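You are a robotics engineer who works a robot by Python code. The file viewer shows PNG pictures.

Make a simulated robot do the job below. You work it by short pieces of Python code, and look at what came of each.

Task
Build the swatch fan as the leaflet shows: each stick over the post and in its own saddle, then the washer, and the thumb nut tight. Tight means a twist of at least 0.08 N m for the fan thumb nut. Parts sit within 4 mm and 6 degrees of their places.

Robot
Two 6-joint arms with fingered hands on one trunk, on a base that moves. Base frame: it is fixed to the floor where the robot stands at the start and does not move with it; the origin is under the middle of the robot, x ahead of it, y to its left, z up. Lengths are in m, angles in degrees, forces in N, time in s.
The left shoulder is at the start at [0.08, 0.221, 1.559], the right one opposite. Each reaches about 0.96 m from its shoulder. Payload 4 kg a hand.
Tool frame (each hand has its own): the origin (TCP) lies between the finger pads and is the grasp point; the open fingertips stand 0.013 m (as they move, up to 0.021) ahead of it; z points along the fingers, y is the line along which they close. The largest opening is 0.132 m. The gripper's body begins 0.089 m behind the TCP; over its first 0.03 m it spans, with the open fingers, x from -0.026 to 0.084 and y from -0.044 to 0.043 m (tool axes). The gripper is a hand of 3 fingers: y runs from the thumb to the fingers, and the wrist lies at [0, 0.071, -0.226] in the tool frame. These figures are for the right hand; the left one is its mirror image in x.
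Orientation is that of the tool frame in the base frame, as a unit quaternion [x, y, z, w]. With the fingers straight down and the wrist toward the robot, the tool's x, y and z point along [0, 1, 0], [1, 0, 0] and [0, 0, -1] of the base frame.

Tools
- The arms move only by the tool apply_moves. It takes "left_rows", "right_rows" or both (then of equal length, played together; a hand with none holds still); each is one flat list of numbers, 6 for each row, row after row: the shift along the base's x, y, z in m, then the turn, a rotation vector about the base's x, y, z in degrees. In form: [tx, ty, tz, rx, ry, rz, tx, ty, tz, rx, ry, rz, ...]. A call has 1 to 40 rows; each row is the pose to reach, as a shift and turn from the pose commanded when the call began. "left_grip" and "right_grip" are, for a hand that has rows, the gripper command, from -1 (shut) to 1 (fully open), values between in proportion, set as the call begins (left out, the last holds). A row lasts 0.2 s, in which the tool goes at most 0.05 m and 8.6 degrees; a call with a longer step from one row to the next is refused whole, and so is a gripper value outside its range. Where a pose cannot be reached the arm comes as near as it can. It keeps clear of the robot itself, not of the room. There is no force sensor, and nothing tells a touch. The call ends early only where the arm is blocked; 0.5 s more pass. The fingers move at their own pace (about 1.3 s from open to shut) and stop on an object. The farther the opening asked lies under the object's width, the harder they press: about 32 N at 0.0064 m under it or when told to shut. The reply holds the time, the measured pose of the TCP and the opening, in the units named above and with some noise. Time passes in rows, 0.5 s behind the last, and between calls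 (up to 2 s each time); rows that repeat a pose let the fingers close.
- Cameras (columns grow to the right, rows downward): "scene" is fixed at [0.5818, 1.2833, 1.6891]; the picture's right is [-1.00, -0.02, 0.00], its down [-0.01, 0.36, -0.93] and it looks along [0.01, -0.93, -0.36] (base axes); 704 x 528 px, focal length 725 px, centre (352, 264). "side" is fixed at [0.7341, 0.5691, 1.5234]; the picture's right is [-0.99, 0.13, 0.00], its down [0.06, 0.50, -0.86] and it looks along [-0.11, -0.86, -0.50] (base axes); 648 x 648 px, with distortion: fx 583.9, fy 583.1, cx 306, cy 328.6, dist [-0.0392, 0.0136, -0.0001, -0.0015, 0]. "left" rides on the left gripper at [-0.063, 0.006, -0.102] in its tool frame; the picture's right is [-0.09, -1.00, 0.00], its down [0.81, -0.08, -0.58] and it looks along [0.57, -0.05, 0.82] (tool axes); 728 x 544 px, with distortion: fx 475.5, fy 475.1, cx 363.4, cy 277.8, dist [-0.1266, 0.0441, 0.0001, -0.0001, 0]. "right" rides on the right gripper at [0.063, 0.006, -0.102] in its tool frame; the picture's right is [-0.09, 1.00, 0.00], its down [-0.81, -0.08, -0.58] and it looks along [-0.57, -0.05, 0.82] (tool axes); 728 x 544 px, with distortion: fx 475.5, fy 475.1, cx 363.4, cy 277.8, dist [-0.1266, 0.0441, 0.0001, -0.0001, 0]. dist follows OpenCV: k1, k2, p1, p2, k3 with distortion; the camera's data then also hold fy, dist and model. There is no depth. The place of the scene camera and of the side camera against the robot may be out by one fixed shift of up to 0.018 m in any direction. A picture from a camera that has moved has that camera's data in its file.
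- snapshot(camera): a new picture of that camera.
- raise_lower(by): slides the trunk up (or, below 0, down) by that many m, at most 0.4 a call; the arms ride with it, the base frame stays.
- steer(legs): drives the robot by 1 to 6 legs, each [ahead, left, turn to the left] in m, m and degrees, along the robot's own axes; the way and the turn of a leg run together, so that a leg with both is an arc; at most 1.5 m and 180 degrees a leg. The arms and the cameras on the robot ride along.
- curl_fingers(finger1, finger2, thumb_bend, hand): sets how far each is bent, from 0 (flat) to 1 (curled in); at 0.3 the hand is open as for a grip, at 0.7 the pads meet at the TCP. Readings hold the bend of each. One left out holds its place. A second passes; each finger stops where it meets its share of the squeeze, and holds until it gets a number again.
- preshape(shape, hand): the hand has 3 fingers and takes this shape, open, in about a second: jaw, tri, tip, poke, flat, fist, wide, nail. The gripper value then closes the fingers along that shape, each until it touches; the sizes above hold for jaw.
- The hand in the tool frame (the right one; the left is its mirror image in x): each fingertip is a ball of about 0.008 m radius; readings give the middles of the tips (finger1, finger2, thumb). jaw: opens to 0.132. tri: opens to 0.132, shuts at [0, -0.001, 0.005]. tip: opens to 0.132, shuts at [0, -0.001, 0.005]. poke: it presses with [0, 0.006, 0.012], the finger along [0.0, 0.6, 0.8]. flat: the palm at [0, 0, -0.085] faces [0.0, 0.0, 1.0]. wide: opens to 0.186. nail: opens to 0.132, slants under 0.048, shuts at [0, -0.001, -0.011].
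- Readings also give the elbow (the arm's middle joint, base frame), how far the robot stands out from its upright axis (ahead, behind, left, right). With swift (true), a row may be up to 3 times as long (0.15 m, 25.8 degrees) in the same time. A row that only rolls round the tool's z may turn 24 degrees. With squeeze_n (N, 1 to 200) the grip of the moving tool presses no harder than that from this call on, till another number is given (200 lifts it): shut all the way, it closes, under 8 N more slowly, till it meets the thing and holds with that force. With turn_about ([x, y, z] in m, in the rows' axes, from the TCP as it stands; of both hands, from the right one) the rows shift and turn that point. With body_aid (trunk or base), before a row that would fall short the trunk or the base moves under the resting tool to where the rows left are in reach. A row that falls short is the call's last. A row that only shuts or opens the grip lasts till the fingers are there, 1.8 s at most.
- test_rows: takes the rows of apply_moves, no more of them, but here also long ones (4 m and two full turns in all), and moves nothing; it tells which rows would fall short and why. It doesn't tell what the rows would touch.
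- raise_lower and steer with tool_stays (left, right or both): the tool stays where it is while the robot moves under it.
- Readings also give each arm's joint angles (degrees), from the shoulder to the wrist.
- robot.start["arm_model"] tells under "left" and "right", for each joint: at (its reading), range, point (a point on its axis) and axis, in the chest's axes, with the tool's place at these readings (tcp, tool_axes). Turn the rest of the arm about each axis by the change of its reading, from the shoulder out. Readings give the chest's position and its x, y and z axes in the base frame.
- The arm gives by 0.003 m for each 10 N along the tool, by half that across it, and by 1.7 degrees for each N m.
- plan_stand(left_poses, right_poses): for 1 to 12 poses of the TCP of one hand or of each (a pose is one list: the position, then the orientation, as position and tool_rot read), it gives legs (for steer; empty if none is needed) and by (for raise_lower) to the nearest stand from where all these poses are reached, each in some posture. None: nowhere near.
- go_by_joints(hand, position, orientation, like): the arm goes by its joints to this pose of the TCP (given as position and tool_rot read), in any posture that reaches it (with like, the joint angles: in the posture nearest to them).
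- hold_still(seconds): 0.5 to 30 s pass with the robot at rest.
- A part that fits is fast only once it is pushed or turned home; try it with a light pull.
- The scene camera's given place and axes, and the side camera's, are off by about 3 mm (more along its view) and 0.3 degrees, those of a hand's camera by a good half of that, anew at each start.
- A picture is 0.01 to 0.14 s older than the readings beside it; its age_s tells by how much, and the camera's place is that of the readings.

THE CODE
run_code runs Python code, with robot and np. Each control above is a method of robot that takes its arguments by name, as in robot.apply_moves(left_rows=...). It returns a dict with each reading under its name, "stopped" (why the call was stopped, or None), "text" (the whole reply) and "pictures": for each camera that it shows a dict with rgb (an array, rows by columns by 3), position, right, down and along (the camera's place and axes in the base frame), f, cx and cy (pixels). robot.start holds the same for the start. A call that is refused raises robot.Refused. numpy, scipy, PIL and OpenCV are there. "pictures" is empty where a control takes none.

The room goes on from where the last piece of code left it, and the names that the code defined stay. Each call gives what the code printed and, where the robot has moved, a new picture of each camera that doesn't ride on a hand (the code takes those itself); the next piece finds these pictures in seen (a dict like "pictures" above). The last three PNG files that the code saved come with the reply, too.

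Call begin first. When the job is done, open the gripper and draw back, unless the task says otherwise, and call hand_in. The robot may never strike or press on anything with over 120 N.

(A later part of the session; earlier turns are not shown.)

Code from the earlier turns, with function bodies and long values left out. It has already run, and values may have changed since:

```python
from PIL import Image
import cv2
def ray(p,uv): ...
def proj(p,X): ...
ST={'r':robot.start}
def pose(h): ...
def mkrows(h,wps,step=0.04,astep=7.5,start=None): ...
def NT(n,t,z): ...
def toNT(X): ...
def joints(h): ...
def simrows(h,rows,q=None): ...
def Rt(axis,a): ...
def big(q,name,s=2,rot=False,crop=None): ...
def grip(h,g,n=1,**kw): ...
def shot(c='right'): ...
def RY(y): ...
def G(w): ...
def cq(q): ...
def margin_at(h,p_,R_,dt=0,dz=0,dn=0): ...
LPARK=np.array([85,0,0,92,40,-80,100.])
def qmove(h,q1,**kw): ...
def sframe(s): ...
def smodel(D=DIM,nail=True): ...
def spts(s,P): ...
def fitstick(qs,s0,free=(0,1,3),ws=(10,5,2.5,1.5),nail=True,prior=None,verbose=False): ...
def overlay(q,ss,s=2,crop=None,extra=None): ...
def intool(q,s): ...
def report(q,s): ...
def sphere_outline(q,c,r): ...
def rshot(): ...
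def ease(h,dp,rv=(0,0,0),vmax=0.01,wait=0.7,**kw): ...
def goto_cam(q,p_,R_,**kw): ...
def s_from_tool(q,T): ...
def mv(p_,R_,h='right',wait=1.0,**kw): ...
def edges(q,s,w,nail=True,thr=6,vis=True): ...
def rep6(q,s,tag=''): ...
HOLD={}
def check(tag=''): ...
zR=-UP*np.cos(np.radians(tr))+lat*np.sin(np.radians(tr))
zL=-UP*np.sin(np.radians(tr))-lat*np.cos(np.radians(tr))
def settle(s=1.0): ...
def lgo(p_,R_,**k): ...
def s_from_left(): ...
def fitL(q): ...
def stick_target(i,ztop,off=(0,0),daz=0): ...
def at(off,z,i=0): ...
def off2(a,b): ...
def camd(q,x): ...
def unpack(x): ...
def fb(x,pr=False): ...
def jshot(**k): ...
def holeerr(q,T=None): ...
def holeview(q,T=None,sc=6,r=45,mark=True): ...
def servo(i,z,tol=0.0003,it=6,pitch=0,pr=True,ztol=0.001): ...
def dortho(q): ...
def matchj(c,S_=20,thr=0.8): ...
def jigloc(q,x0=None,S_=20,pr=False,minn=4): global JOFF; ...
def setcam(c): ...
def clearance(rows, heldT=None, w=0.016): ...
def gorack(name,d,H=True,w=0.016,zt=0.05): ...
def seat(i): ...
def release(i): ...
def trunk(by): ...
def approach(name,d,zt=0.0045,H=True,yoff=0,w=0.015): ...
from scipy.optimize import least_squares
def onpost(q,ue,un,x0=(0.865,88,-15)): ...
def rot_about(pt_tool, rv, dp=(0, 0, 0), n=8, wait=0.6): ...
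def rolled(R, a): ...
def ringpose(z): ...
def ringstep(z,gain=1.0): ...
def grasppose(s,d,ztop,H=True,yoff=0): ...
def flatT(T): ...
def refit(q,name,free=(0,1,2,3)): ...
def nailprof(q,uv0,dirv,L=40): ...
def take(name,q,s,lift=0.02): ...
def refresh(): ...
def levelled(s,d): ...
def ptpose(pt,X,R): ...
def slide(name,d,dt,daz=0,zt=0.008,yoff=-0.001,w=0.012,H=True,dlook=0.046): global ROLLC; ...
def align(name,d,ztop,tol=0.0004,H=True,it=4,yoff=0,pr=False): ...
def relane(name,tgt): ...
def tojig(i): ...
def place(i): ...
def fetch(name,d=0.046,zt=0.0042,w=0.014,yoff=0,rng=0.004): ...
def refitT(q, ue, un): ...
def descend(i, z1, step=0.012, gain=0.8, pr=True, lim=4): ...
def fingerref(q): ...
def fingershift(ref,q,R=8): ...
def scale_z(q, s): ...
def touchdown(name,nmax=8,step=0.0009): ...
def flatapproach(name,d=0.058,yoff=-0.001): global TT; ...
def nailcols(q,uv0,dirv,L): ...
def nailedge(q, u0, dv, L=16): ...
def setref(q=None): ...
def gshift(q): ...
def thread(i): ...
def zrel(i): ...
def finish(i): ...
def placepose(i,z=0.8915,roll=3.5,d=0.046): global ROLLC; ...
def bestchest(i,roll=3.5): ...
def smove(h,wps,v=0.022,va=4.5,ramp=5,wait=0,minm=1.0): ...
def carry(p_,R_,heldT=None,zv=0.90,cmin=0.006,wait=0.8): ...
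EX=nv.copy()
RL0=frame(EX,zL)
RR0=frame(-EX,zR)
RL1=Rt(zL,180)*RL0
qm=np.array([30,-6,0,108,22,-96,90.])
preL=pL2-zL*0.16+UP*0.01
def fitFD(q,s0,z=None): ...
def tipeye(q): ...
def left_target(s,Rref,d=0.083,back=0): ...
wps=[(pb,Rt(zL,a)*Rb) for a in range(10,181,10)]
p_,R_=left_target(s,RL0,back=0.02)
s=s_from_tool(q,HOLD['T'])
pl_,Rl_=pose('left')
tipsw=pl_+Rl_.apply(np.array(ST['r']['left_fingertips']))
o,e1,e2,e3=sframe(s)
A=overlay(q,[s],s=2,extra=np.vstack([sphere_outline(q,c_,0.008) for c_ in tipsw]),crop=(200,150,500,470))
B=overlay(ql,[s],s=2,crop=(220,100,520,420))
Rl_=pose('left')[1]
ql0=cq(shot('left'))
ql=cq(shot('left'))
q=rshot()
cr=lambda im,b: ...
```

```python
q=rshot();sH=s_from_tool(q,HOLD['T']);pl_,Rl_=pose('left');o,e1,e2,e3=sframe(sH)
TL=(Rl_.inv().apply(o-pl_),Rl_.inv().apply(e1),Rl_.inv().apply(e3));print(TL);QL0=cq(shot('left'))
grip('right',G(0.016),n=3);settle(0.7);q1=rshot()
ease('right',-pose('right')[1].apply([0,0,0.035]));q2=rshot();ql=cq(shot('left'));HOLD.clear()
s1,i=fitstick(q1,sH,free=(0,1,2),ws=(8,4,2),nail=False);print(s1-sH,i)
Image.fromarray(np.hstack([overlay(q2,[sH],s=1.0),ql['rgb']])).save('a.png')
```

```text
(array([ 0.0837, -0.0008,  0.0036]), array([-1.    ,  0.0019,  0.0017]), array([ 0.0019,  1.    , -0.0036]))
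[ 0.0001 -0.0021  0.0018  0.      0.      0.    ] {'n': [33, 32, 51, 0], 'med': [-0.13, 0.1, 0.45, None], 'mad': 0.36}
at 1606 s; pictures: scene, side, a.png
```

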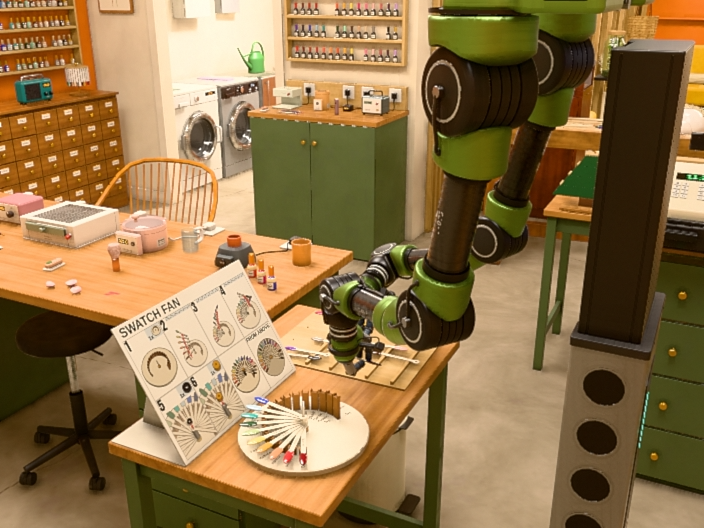

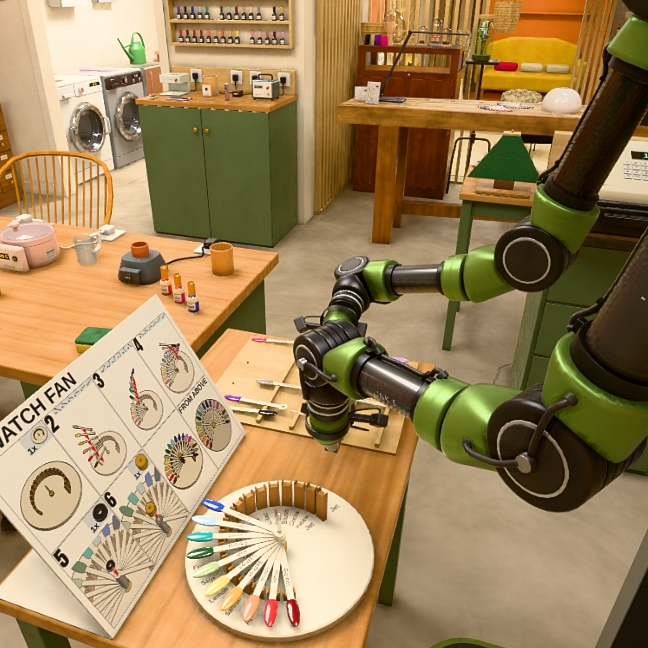

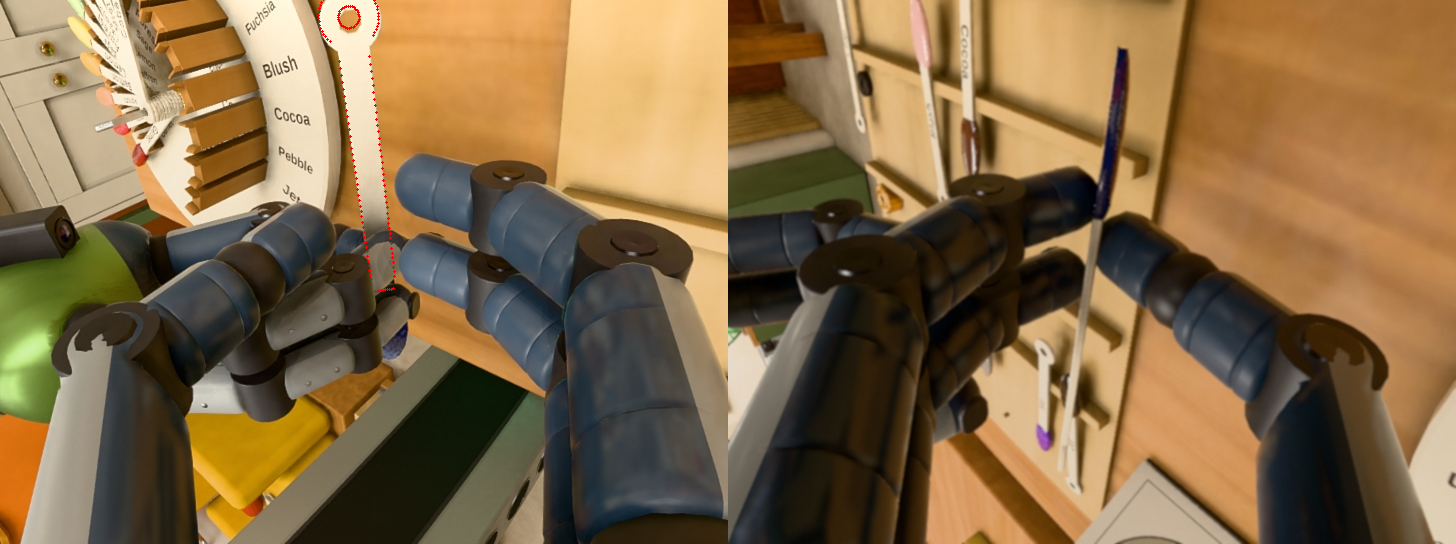

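```python
ease('right',-zR*0.05,vmax=0.02,wait=0)
mv(NT(0.66,-0.07,0.93),RY(-90),wait=0.3)
mv(NT(0.60,-0.09,0.93),RY(90),wait=0.3)
pl_,Rl_=pose('left');pA=NT(0.615,0.095,0.912);pB=NT(0.633,0.100,0.886)
wps=[(pA,Rl_)]+[(pA,Rt(zL,-a)*Rl_) for a in range(10,181,10)]
w,qs=simrows('left',mkrows('left',wps,0.02,5,start=(pl_,Rl_)));print(w,qs[-1],min((p_+R_.apply([0.094,0,0.0036]))[2] for p_,R_ in wps))
print(margin_at('left',pB,RL1),margin_at('right',pB-EX*0.039,rolled(RR0,3.5)))
assert w>3
smove('left',wps[:1]);smove('left',wps[1:],va=6);smove('left',[(pB,RL1)],wait=0.5)
ql=cq(shot('left'));big(ql,'a.png',1.2)
```

```text
11.522951375808034 [-20.2201   7.0725   0.      62.2767  92.1073 -70.3956  71.1981] 0.8449250406645776
(np.float64(39.39473603367054), array([-18.9927,  11.5514,   0.    ,  51.3947,  94.2429, -70.7237,  63.1251])) (np.float64(31.382948538848225), array([  3.3936,  -4.9768,   0.    ,  87.9364,   8.5826, -83.6171, -94.4924]))
at 1631 s; pictures: scene, side, a.png
```

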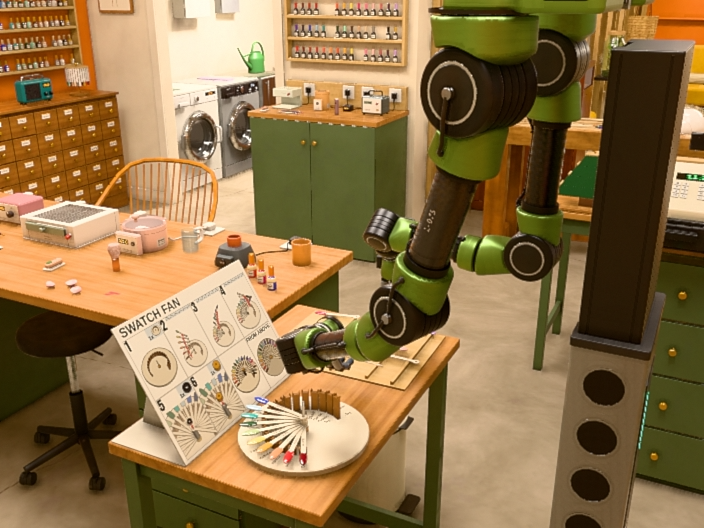

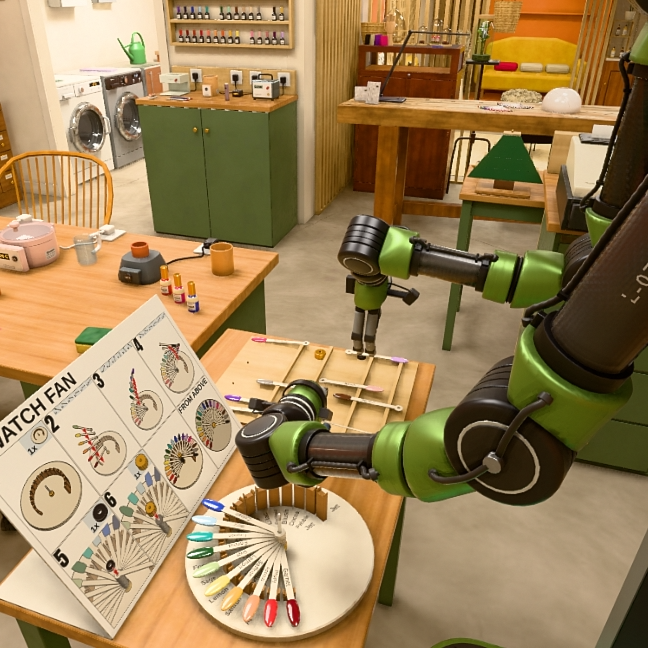

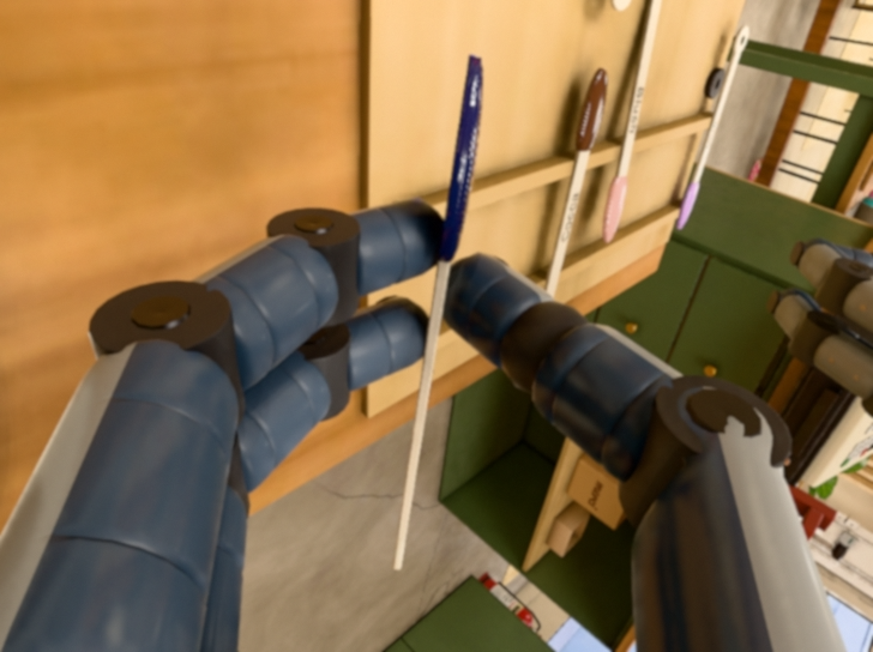

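```python
pl_,Rl_=pose('left')
def inleft(ql,uv,zt):
    d=Rl_.inv().apply(ray(ql,np.array(uv,float)));o=Rl_.inv().apply(ql['position']-pl_);return o+d*((zt-o[2])/d[:,2])[:,None]
Pm=inleft(ql,np.array([[398.5,569],[415,450],[432,335],[443,263]])/1.2-0.08,0.0036);print((Pm*1000).round(2))
k,b=np.polyfit(Pm[:,0],Pm[:,1],1);print(k,b)
xh=0.0837;e1=-np.array([1,k,0.]);e1/=np.linalg.norm(e1);e3=np.array([k,-1,0.]);e3/=np.linalg.norm(e3)
TL2=(np.array([xh,k*xh+b,0.0036])+e3*0.0012,e1,e3)
def s_from_left():
    pl_,Rl_=pose('left');return s_from_tool({'tp':pl_,'TR':Rl_.as_matrix()},TL2)
s=s_from_left();print(s)
grip('right',G(0.014),n=2)
p_,R_=grasppose(s,0.044,0.075);print(toNT(p_),np.degrees((R_*RR0.inv()).magnitude()))
mv(p_,R_,zmin=0.828,wait=0.2);smove('right',[grasppose(s,0.044,0.028)],wait=0.7)
q=rshot();s0=s_from_left();s,i=fitstick(q,s0,free=(0,1,2),ws=(12,6,3),nail=False);print(s-s0,i);ql=cq(shot('left'))
Image.fromarray(np.hstack([overlay(q,[s],s=1.0),overlay(ql,[s],s=1.0)])).save('a.png')
```

```text
[[106.38   3.42   3.6 ]
 [ 49.48   2.06   3.6 ]
 [ 11.86   0.94   3.6 ]
 [ -6.64   0.32   3.6 ]]
0.027264938198382944 0.0005879140968694657
[ 0.5495  0.0991  0.8834 -1.4669  0.8139 45.2869]
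[0.5914 0.0447 0.9368] 4.132186526131861
off by [-0.0007 -0.0028  0.0013] 0.18418989847607006
[0.0014 0.0002 0.     0.     0.     0.    ] {'n': [24, 32, 41, 0], 'med': [0.34, 0.17, -0.91, None], 'mad': 0.82}
at 1637 s; pictures: scene, side, a.png
```

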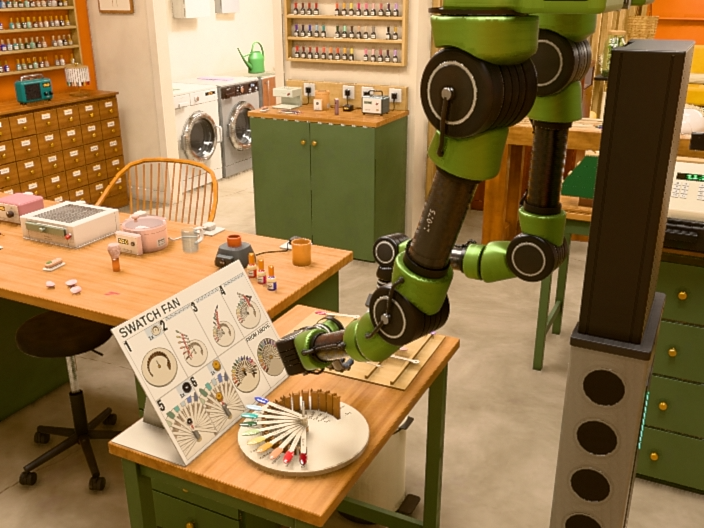

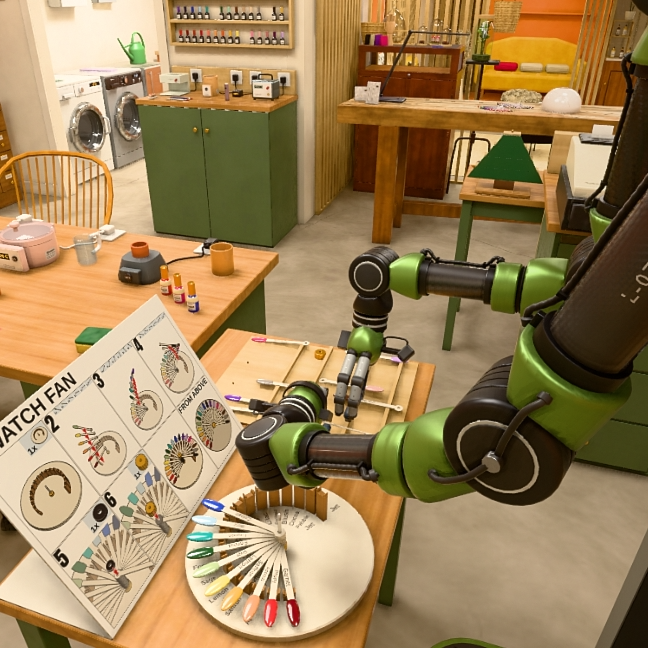

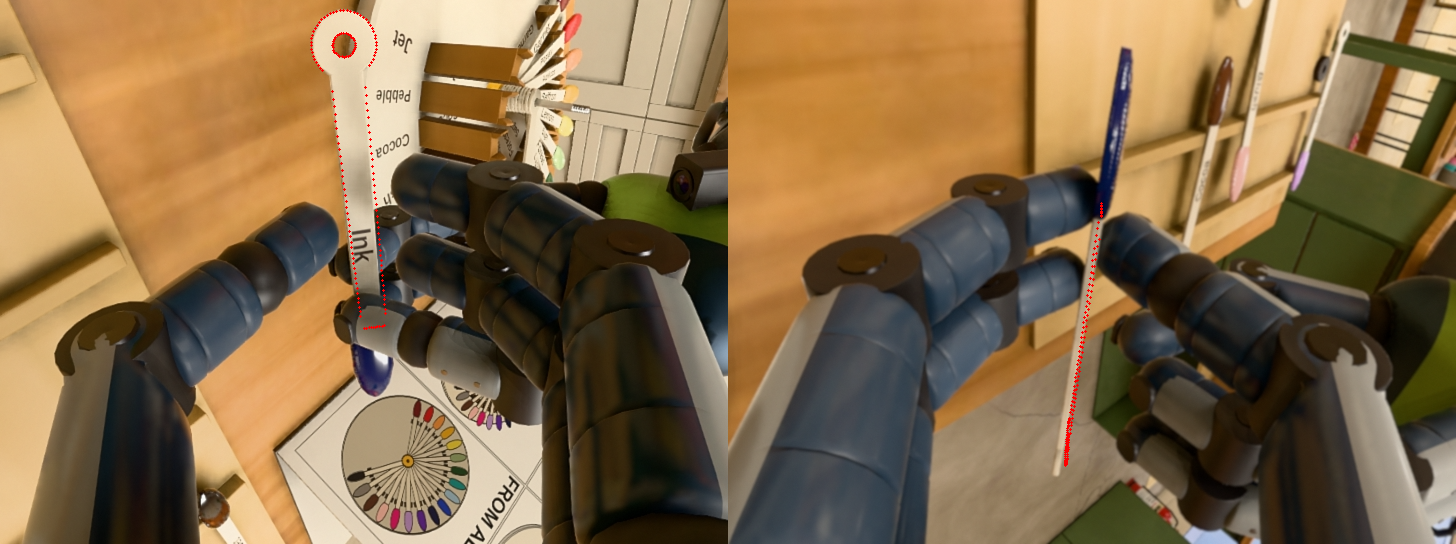

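```python
def s_of(o,e1,e3):
    return s_from_tool({'tp':np.zeros(3),'TR':np.eye(3)},(o,e1,e3))
def fitplane(q,s0,ws=(10,5,2.5,1.5),dz=False):
    o,e1,e2,e3=sframe(s0);P,N,K=smodel(nail=False);x=np.zeros(4)
    def mk(x):
        a=np.radians(x[2]);return s_of(o+(e1*x[0]+e2*x[1]+e3*x[3]*dz)/1000,e1*np.cos(a)+e2*np.sin(a),e3)
    for w in ws:
        e,nn,ok,_=edges(q,mk(x),w,False);ok=ok&(P[:,0]<0.06)
        f=lambda y:np.r_[((proj(q,spts(mk(y),P))-e)*nn).sum(1)[ok],1e-3*y[3]]
        x=least_squares(f,x,loss='cauchy' if w<4 else 'soft_l1',f_scale=0.5).x
    r=f(x)[:-1];print('fit',x.round(2),[(int((K[ok]==k).sum()),round(float(np.median(r[K[ok]==k])),2)) for k in range(3)],'mad %.2f'%np.median(np.abs(r)))
    return mk(x)
s=fitplane(q,s_from_left());fitplane(q,s,dz=True);report(q,s)
goto_cam(q,*grasppose(s,0.044,0.017));q=rshot();s=fitplane(q,s);report(q,s)
goto_cam(q,*grasppose(s,0.044,0.007));q=rshot();s=fitplane(q,s);report(q,s);report(q,fitplane(q,s,dz=True))
ql=cq(shot('left'));pr_,Rr_=pose('right');tipsw=pr_+Rr_.apply(np.array(ST['r']['right_fingertips']))
B=overlay(ql,[s],s=3,extra=np.vstack([sphere_outline(ql,c_,0.008) for c_ in tipsw]),crop=(250,220,500,520))
A=overlay(q,[s],s=900/450,crop=(200,0,520,450))
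Image.fromarray(np.hstack([A,B])).save('a.png')
```

```text
fit [ 1.4   0.31 -0.75  0.  ] [(25, 0.43), (32, 0.29), (32, 0.17)] mad 0.34
fit [ 0.22  0.03 -0.07 -1.7 ] [(24, 0.11), (32, 0.44), (32, 0.15)] mad 0.35
hole in tool mm [41.  -0.8 26. ] mid y,z [-1.37 25.95] yaw -0.77 pitch 0.1
fit [ 0.04 -0.64  1.74  0.  ] [(31, 0.84), (32, 0.18), (35, 0.16)] mad 0.38
hole in tool mm [44.6 -3.1 17.3] mid y,z [-1.78 17.36] yaw 1.66 pitch -0.01
fit [-0.04 -0.11 -0.3   0.  ] [(26, 0.67), (32, 0.27), (29, 0.1)] mad 0.42
hole in tool mm [43.6 -0.3  6.9] mid y,z [-0.18  7.14] yaw 0.1 pitch -0.26
fit [ 0.31  0.01 -0.19 -2.82] [(25, 0.08), (32, 0.57), (32, 0.15)] mad 0.33
hole in tool mm [43.3 -0.4  9.8] mid y,z [-0.49  9.94] yaw -0.08 pitch -0.25
at 1641 s; pictures: scene, side, a.png
```

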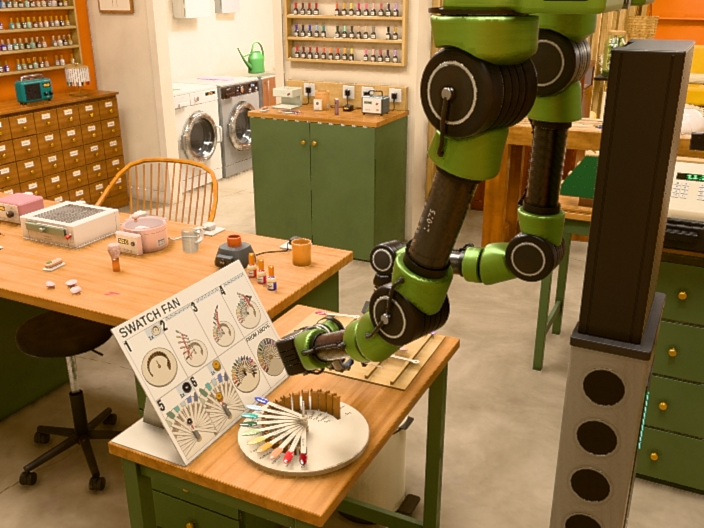

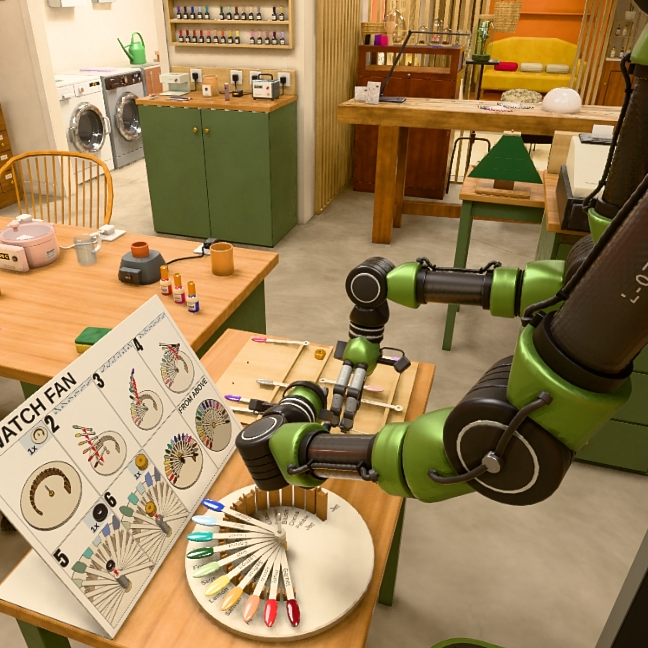

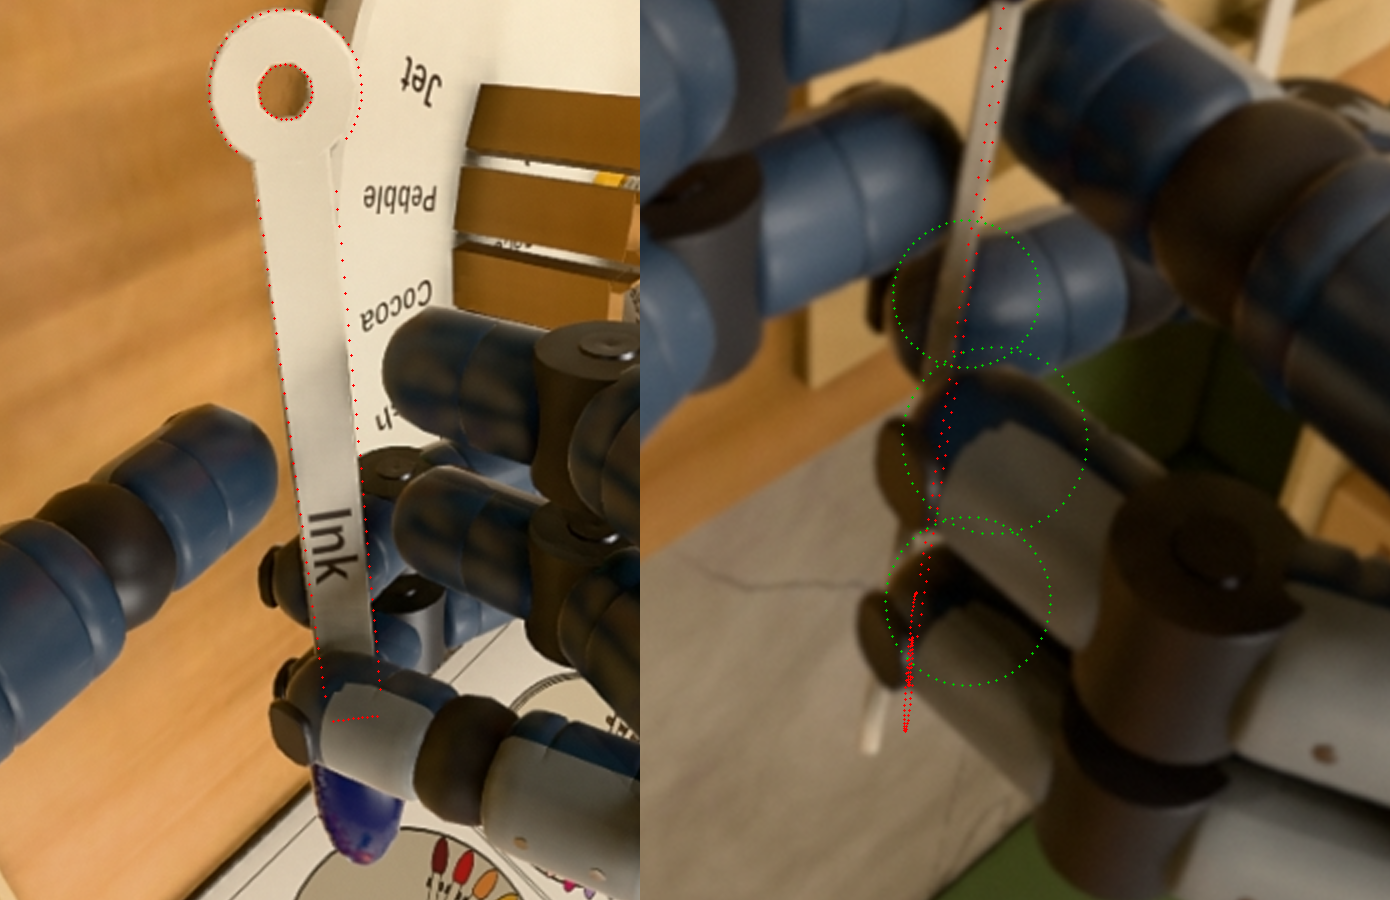

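```python
qa=cq(shot('left'));settle(2);qb=cq(shot('left'))
print(ST['r']['left_fingertips'],toNT(pose('left')[0]),np.degrees((pose('left')[1]*Rl_.inv()).as_rotvec()))
Image.fromarray(np.hstack([cv2.resize(x['rgb'][30:500,290:420],None,fx=2.5,fy=2.5,interpolation=cv2.INTER_CUBIC) for x in(QL0,ql,qa,qb)])).save('a.png')
```

```text
[[-0.0115, 0.0071, 0.0055], [0.0119, 0.0078, 0.0055], [0.0004, -0.0084, 0.0042]] [0.6334 0.1    0.8866] [-0.1456  0.0343 -0.0139]
at 1643 s; pictures: scene, side, a.png
```

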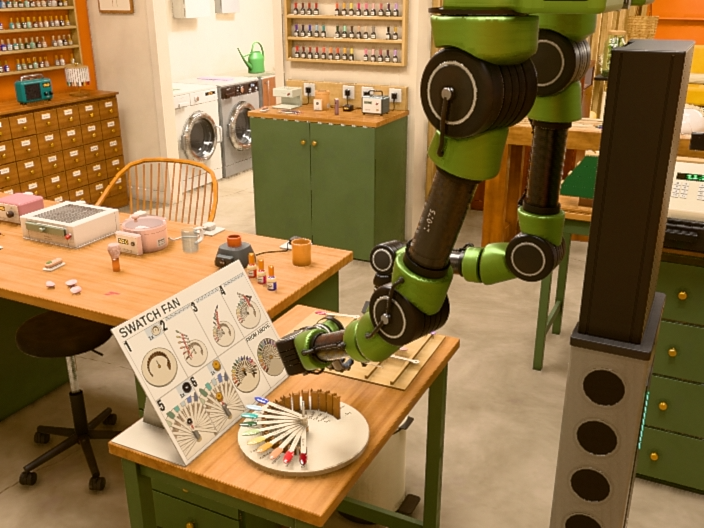

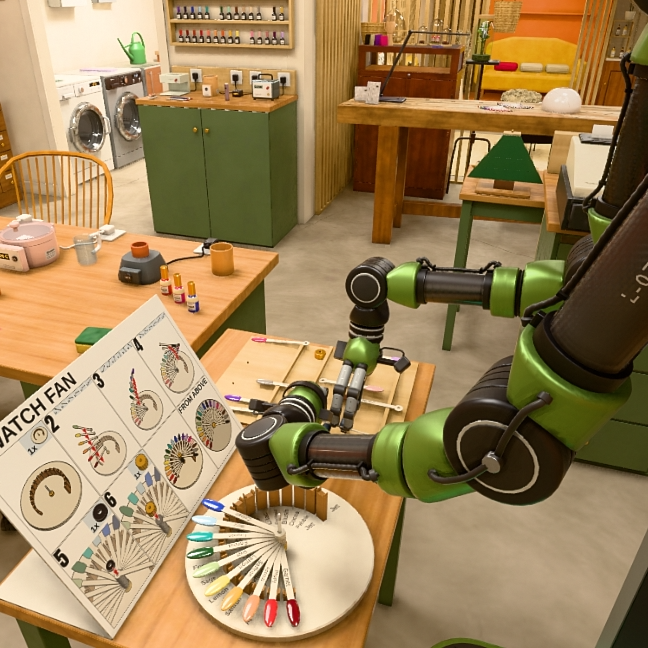

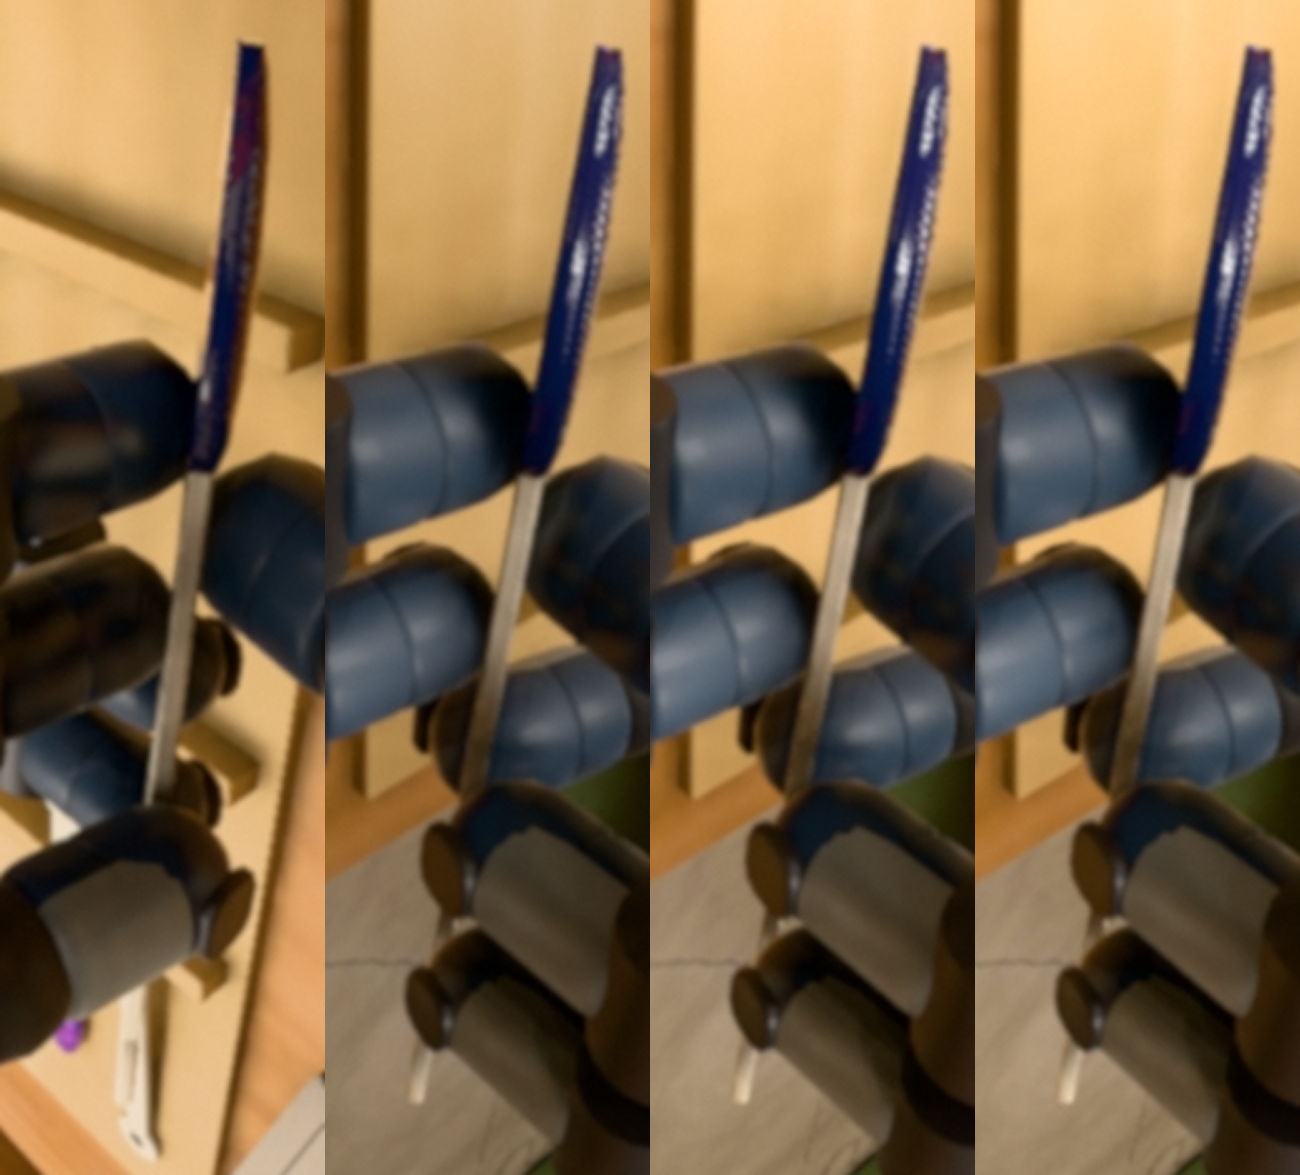

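```python
pl_,Rl_=pose('left')
Pm=np.vstack([inleft(qb,[[326.3,469.7]],-0.003),inleft(qb,[[350.1,341.7],[360.5,279.7],[372.5,221.7]],0.0005)]);print((Pm*1000).round(2))
k,b=np.polyfit(Pm[:,0],Pm[:,1],1);print(np.degrees(k),b)
e1=-np.array([1,k,0.]);e1/=np.linalg.norm(e1);e3=np.array([k,-1,0.]);e3/=np.linalg.norm(e3)
TL2=(np.array([xh,k*xh+b,0.0036])+e3*0.0012,e1,e3)
q=rshot();s=fitplane(q,s_from_left());s=fitplane(q,s,ws=(4,2,1.5));report(q,s)
def tiprow(q,s,L=0.130):
    o,e1,e2,e3=sframe(s);return proj(q,o+e1*L)[0]
T_=(np.array([0.046,-0.0004,0.0042]),np.array([-0.9999,0.0122,-0.0018]),np.array([0.002,0.0641,-0.9979]))
for L in(0.126,0.128,0.130,0.132): print(L,'ref grip (tip seen at 384,431)',tiprow(q,s_from_tool(q,T_),L),'now',tiprow(q,s,L))
Image.fromarray(np.hstack([cv2.resize(q['rgb'][360:450,340:430],None,fx=8,fy=8,interpolation=cv2.INTER_CUBIC),cv2.resize(np.array(Image.open('c.png'))[360:450,340:430],None,fx=8,fy=8,interpolation=cv2.INTER_CUBIC)])).save('a.png')
```

```text
[[90.86  5.71 -3.  ]
 [30.74  1.72  0.5 ]
 [ 8.73  0.68  0.5 ]
 [-8.53 -0.67  0.5 ]]
3.623856301918596 -6.482044416934825e-05
fit [ 1.75 -0.42  0.67  0.  ] [(36, 0.08), (32, 0.5), (31, 0.12)] mad 0.40
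fit [ 0.    0.   -0.02  0.  ] [(36, 0.09), (32, 0.5), (33, 0.11)] mad 0.41
hole in tool mm [43.5 -0.4  9.2] mid y,z [-0.26  7.84] yaw 0.2 pitch 1.8
0.126 ref grip (tip seen at 384,431) [387.6879 427.2172] now [384.8818 428.746 ]
0.128 ref grip (tip seen at 384,431) [388.1034 430.664 ] now [385.2696 432.2651]
0.13 ref grip (tip seen at 384,431) [388.5124 434.0581] now [385.6518 435.7329]
0.132 ref grip (tip seen at 384,431) [388.9151 437.4007] now [386.0283 439.1505]
at 1643 s; pictures: a.png
```

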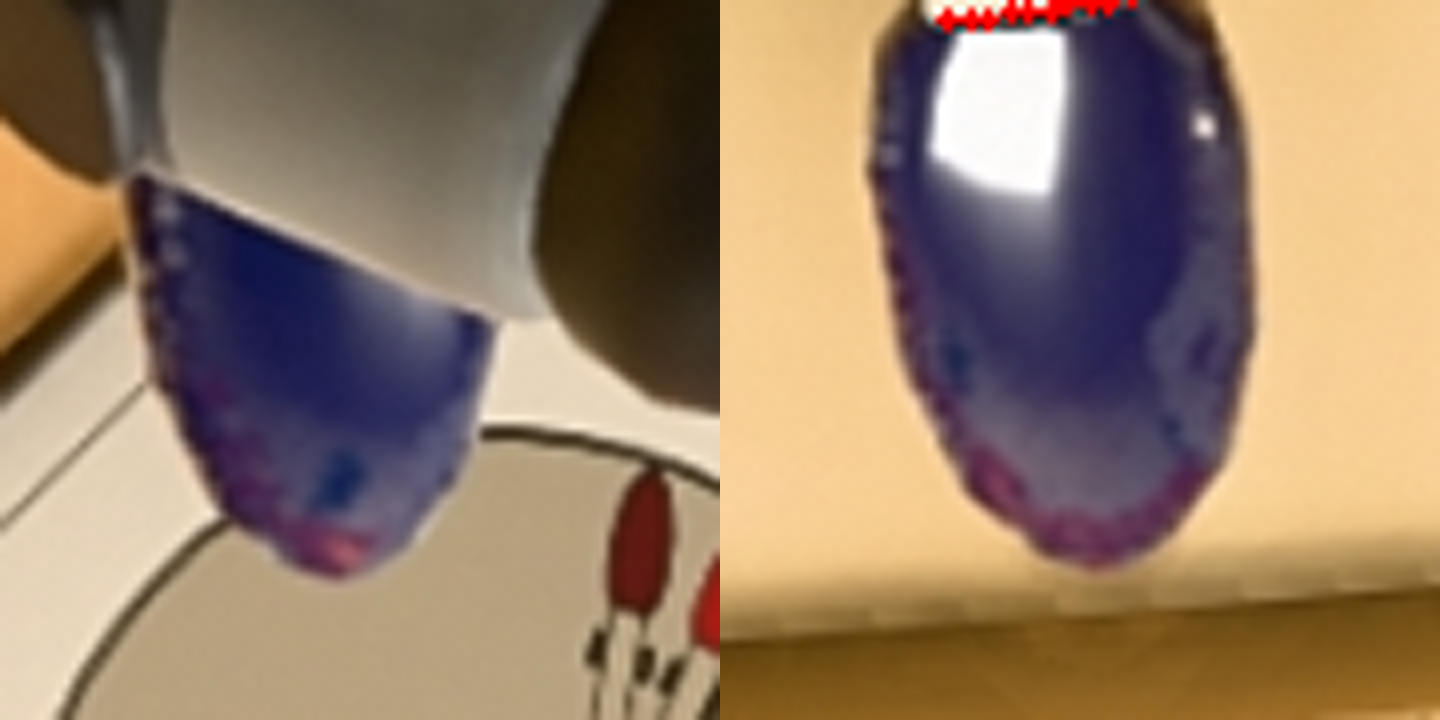

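```python
o,e1,e2,e3=sframe(s);s=s_of(o-e3*0.00025,e1,e3)
for k in range(3):
    goto_cam(q,*grasppose(s,0.0445,0.0042));q=rshot();s=fitplane(q,s,ws=(6,3,1.5));report(q,s)
    if abs(intool(q,s)[0][2]-0.0042)<0.0004 and abs(intool(q,s)[0][1])<0.0008: break
def tipseen(q,u):
    x0,y0=int(u[0])-8,int(u[1])-10;g=q['rgb'][y0:y0+22,x0:x0+14].astype(float)[...,1];g=cv2.resize(g,None,fx=1,fy=8,interpolation=cv2.INTER_CUBIC)
    th=(g[:24].mean()+g[-24:].mean())/2;return y0+max(np.nonzero(g[:,j]<th)[0].max() for j in range(14))/8
u=tiprow(q,s,0.1284);print(u)
ql=cq(shot('left'))
Image.fromarray(np.hstack([cv2.resize(q['rgb'][360:450,340:430],None,fx=8,fy=8,interpolation=cv2.INTER_CUBIC),cv2.resize(ql['rgb'][260:500,290:450],None,fx=3,fy=3,interpolation=cv2.INTER_CUBIC)])).save('a.png')
```

```text
fit [0.3  1.06 0.06 0.  ] [(27, 0.0), (32, 0.43), (32, 0.18)] mad 0.34
hole in tool mm [44.6 -0.5  4.1] mid y,z [-0.64  3.88] yaw -0.18 pitch 0.27
[382.6983 435.1597]
at 1645 s; pictures: scene, side, a.png
```

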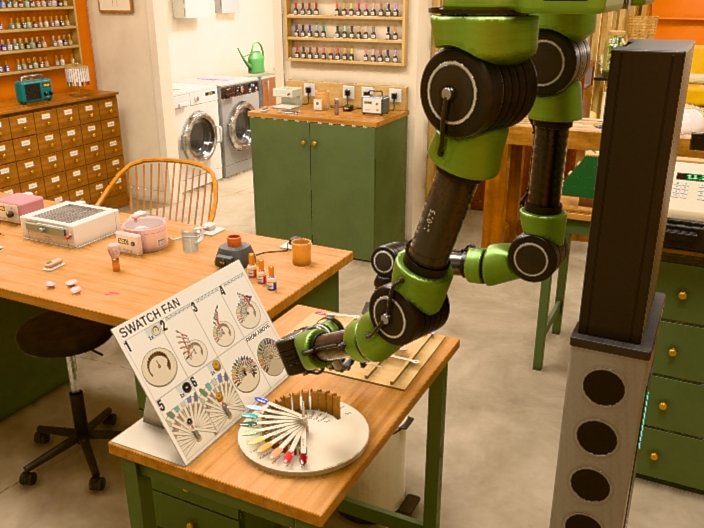

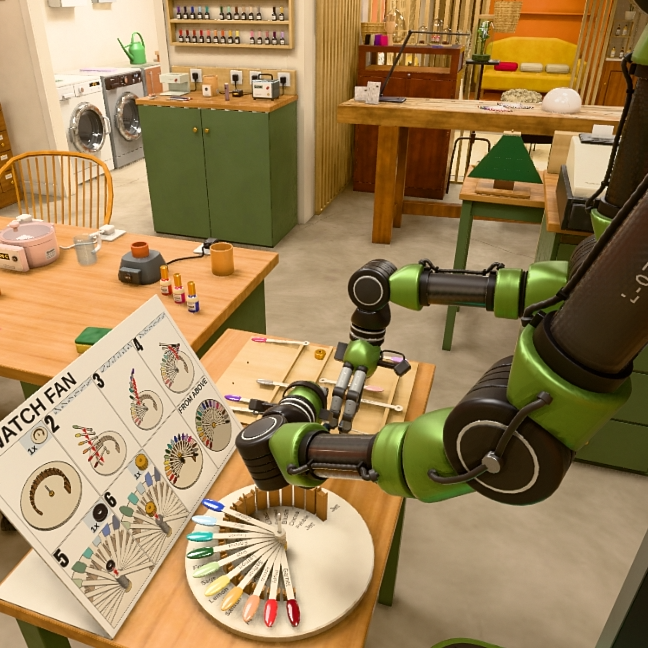

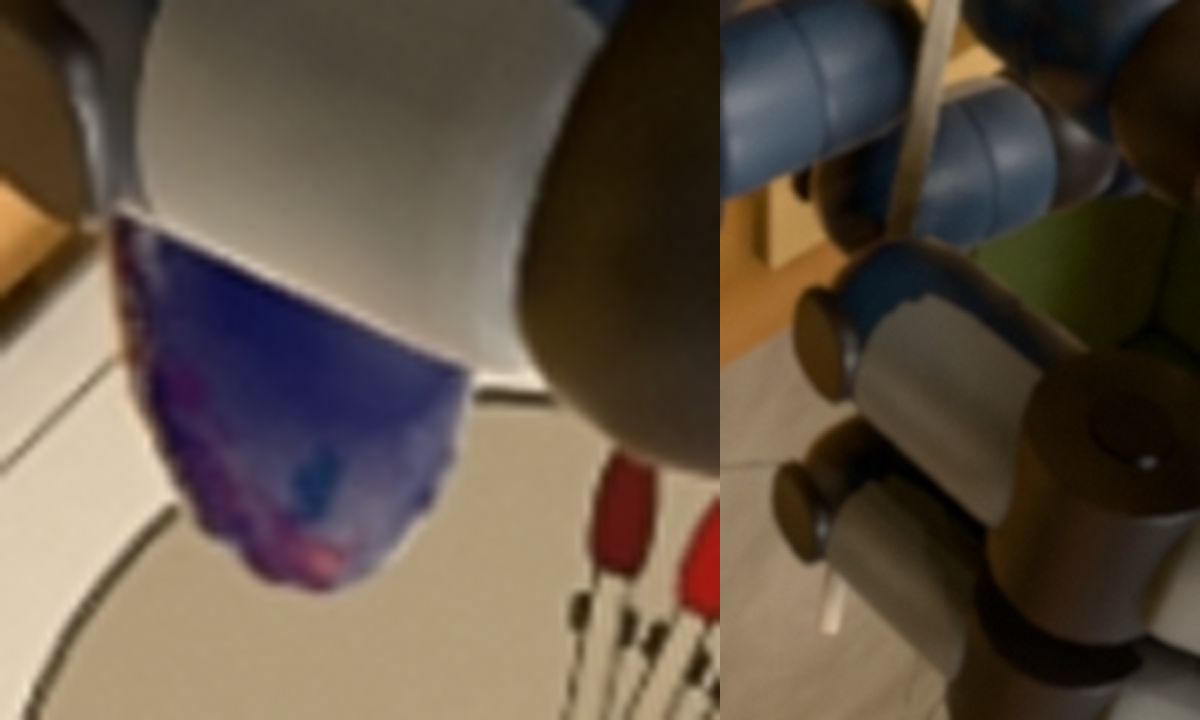

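```python
o,e1,e2,e3=sframe(s);s=s_of(o-e3*0.0004,e1,e3)
grip('right',-1,squeeze_n=2);settle(1.0)
q=rshot();s=fitplane(q,s,ws=(6,3,1.5));report(q,s);print(ST['r']['right_gripper_width'],np.array(ST['r']['right_fingertips'])*1000)
assert 0.004<ST['r']['right_gripper_width']<0.009
T0=intool(q,s);q0=q
grip('left',G(0.016),n=3);settle(0.5)
ease('left',-pose('left')[1].apply([0,0,0.04]),wait=0.5)
q=rshot();s=fitplane(q,s_from_tool(q,T0),ws=(6,3,1.5));report(q,s)
s6,i=fitstick(q,s,free=(0,1,2,3,4,5),ws=(6,3,1.5));rep6(q,s6,'6dof');print(i)
Image.fromarray(np.hstack([q0['rgb'],overlay(q,[s],s=1.0)])).save('a.png')
```

```text
fit [-0.06  2.44 -1.62  0.  ] [(21, 0.05), (29, 0.55), (28, 0.33)] mad 0.46
hole in tool mm [44.6  2.   4.7] mid y,z [0.56 4.37] yaw -1.79 pitch 0.37
0.0042 [[ 12.1  11.7   5.9]
 [-11.9  11.3   5.5]
 [  0.8 -12.3   5.9]]
fit [ 0.11 -0.12  0.32  0.  ] [(21, 0.0), (32, 0.63), (26, 0.04)] mad 0.32
hole in tool mm [44.5  1.8  4.7] mid y,z [0.69 4.38] yaw -1.48 pitch 0.36
6dof t 1651.8 w 0.0042 hole [44.5  1.8  4.5] mid [0.7 4.5] yaw -1.5 pitch 0.0 roll -8.0 [ 11.7  11.3 -12.3]
{'n': [12, 31, 54, 10], 'med': [0.07, 0.6, 0.16, -0.03], 'mad': 0.25}
at 1652 s; pictures: scene, side, a.png
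```

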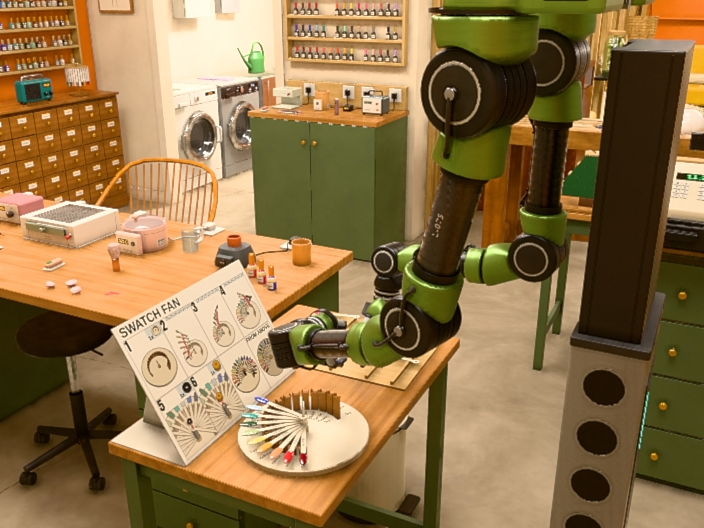

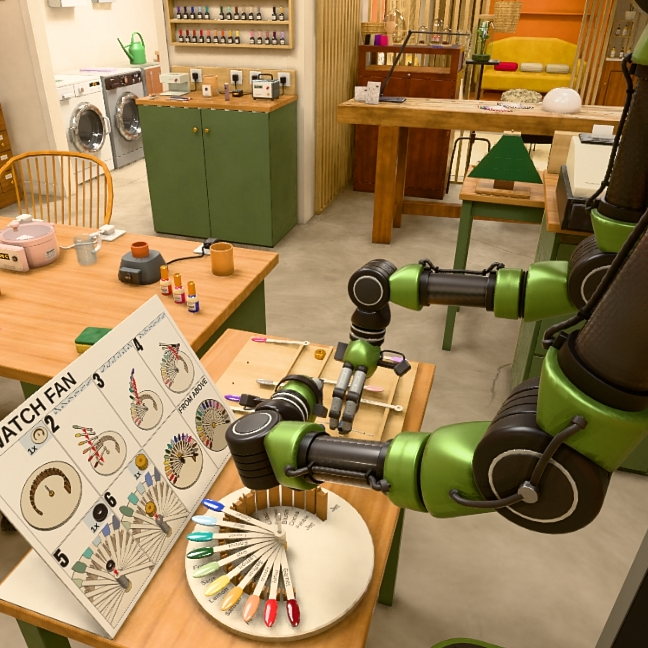

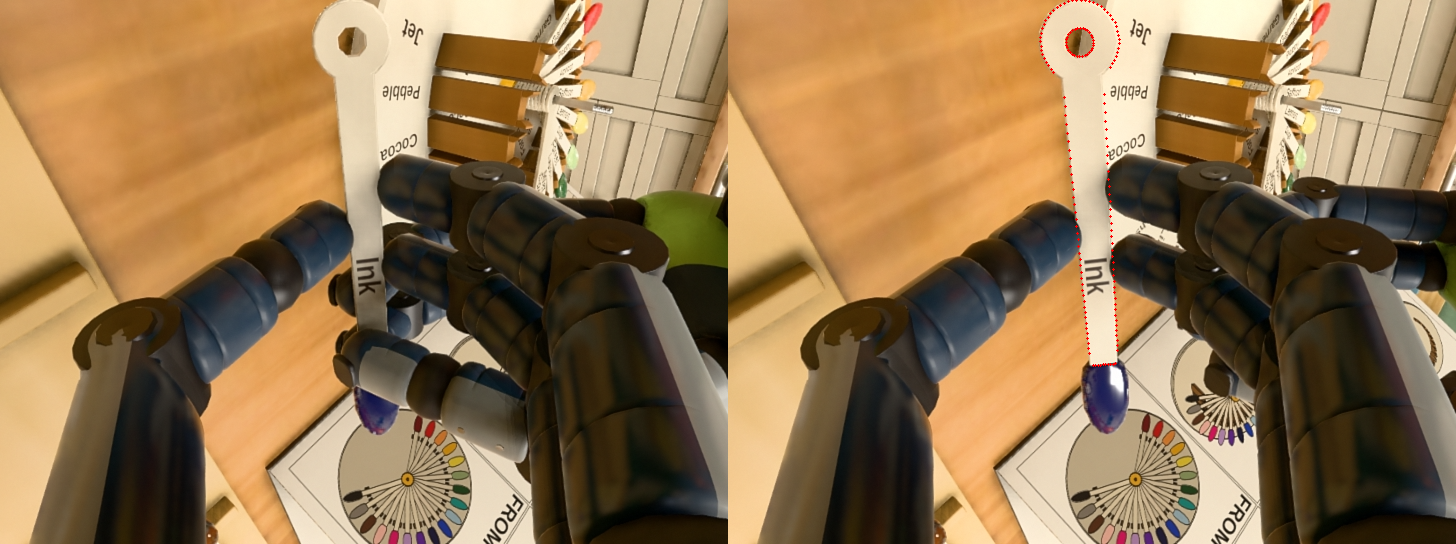

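```python
T=intool(q,s);HOLD.clear();HOLD.update(name='Ink',T=T,T6=T)
smove('left',[(preL,RL1)]);print(joints('left'))
R1=rolled(RY(90),3.5);smove('right',[(NT(0.60,0.05,0.872),R1)],wait=0.5)
q,s6=check('upright');s,i=fitstick(q,s_from_tool(q,HOLD['T']),free=(0,1,2,3),ws=(6,3,1.5));print(s,i);report(q,s)
Image.fromarray(overlay(q,[s],s=1.5)).save('a.png')
qmove('left',qm);qmove('left',LPARK);settle(0.5);print(toNT(pose('left')[0]))
```

```text
[ -4.9  -5.1   0.   92.3  85.  -84.4  87.8]
upright mad0.36 t 1658.4 w 0.0041 hole [44.7  1.9  3.5] mid [0.4 4. ] yaw -2.0 pitch -0.7 roll -5.5 [ 11.7  11.3 -12.3]
[ 0.556   0.0509  0.8659 -1.7311  0.4635  0.4939] {'n': [36, 30, 69, 10], 'med': [-0.73, 0.52, 0.25, 0.07], 'mad': 0.4}
hole in tool mm [44.6  1.8  5.3] mid y,z [0.33 4.96] yaw -1.91 pitch 0.38
[0.3639 0.8438 0.9182]
at 1665 s; pictures: scene, side, a.png
```

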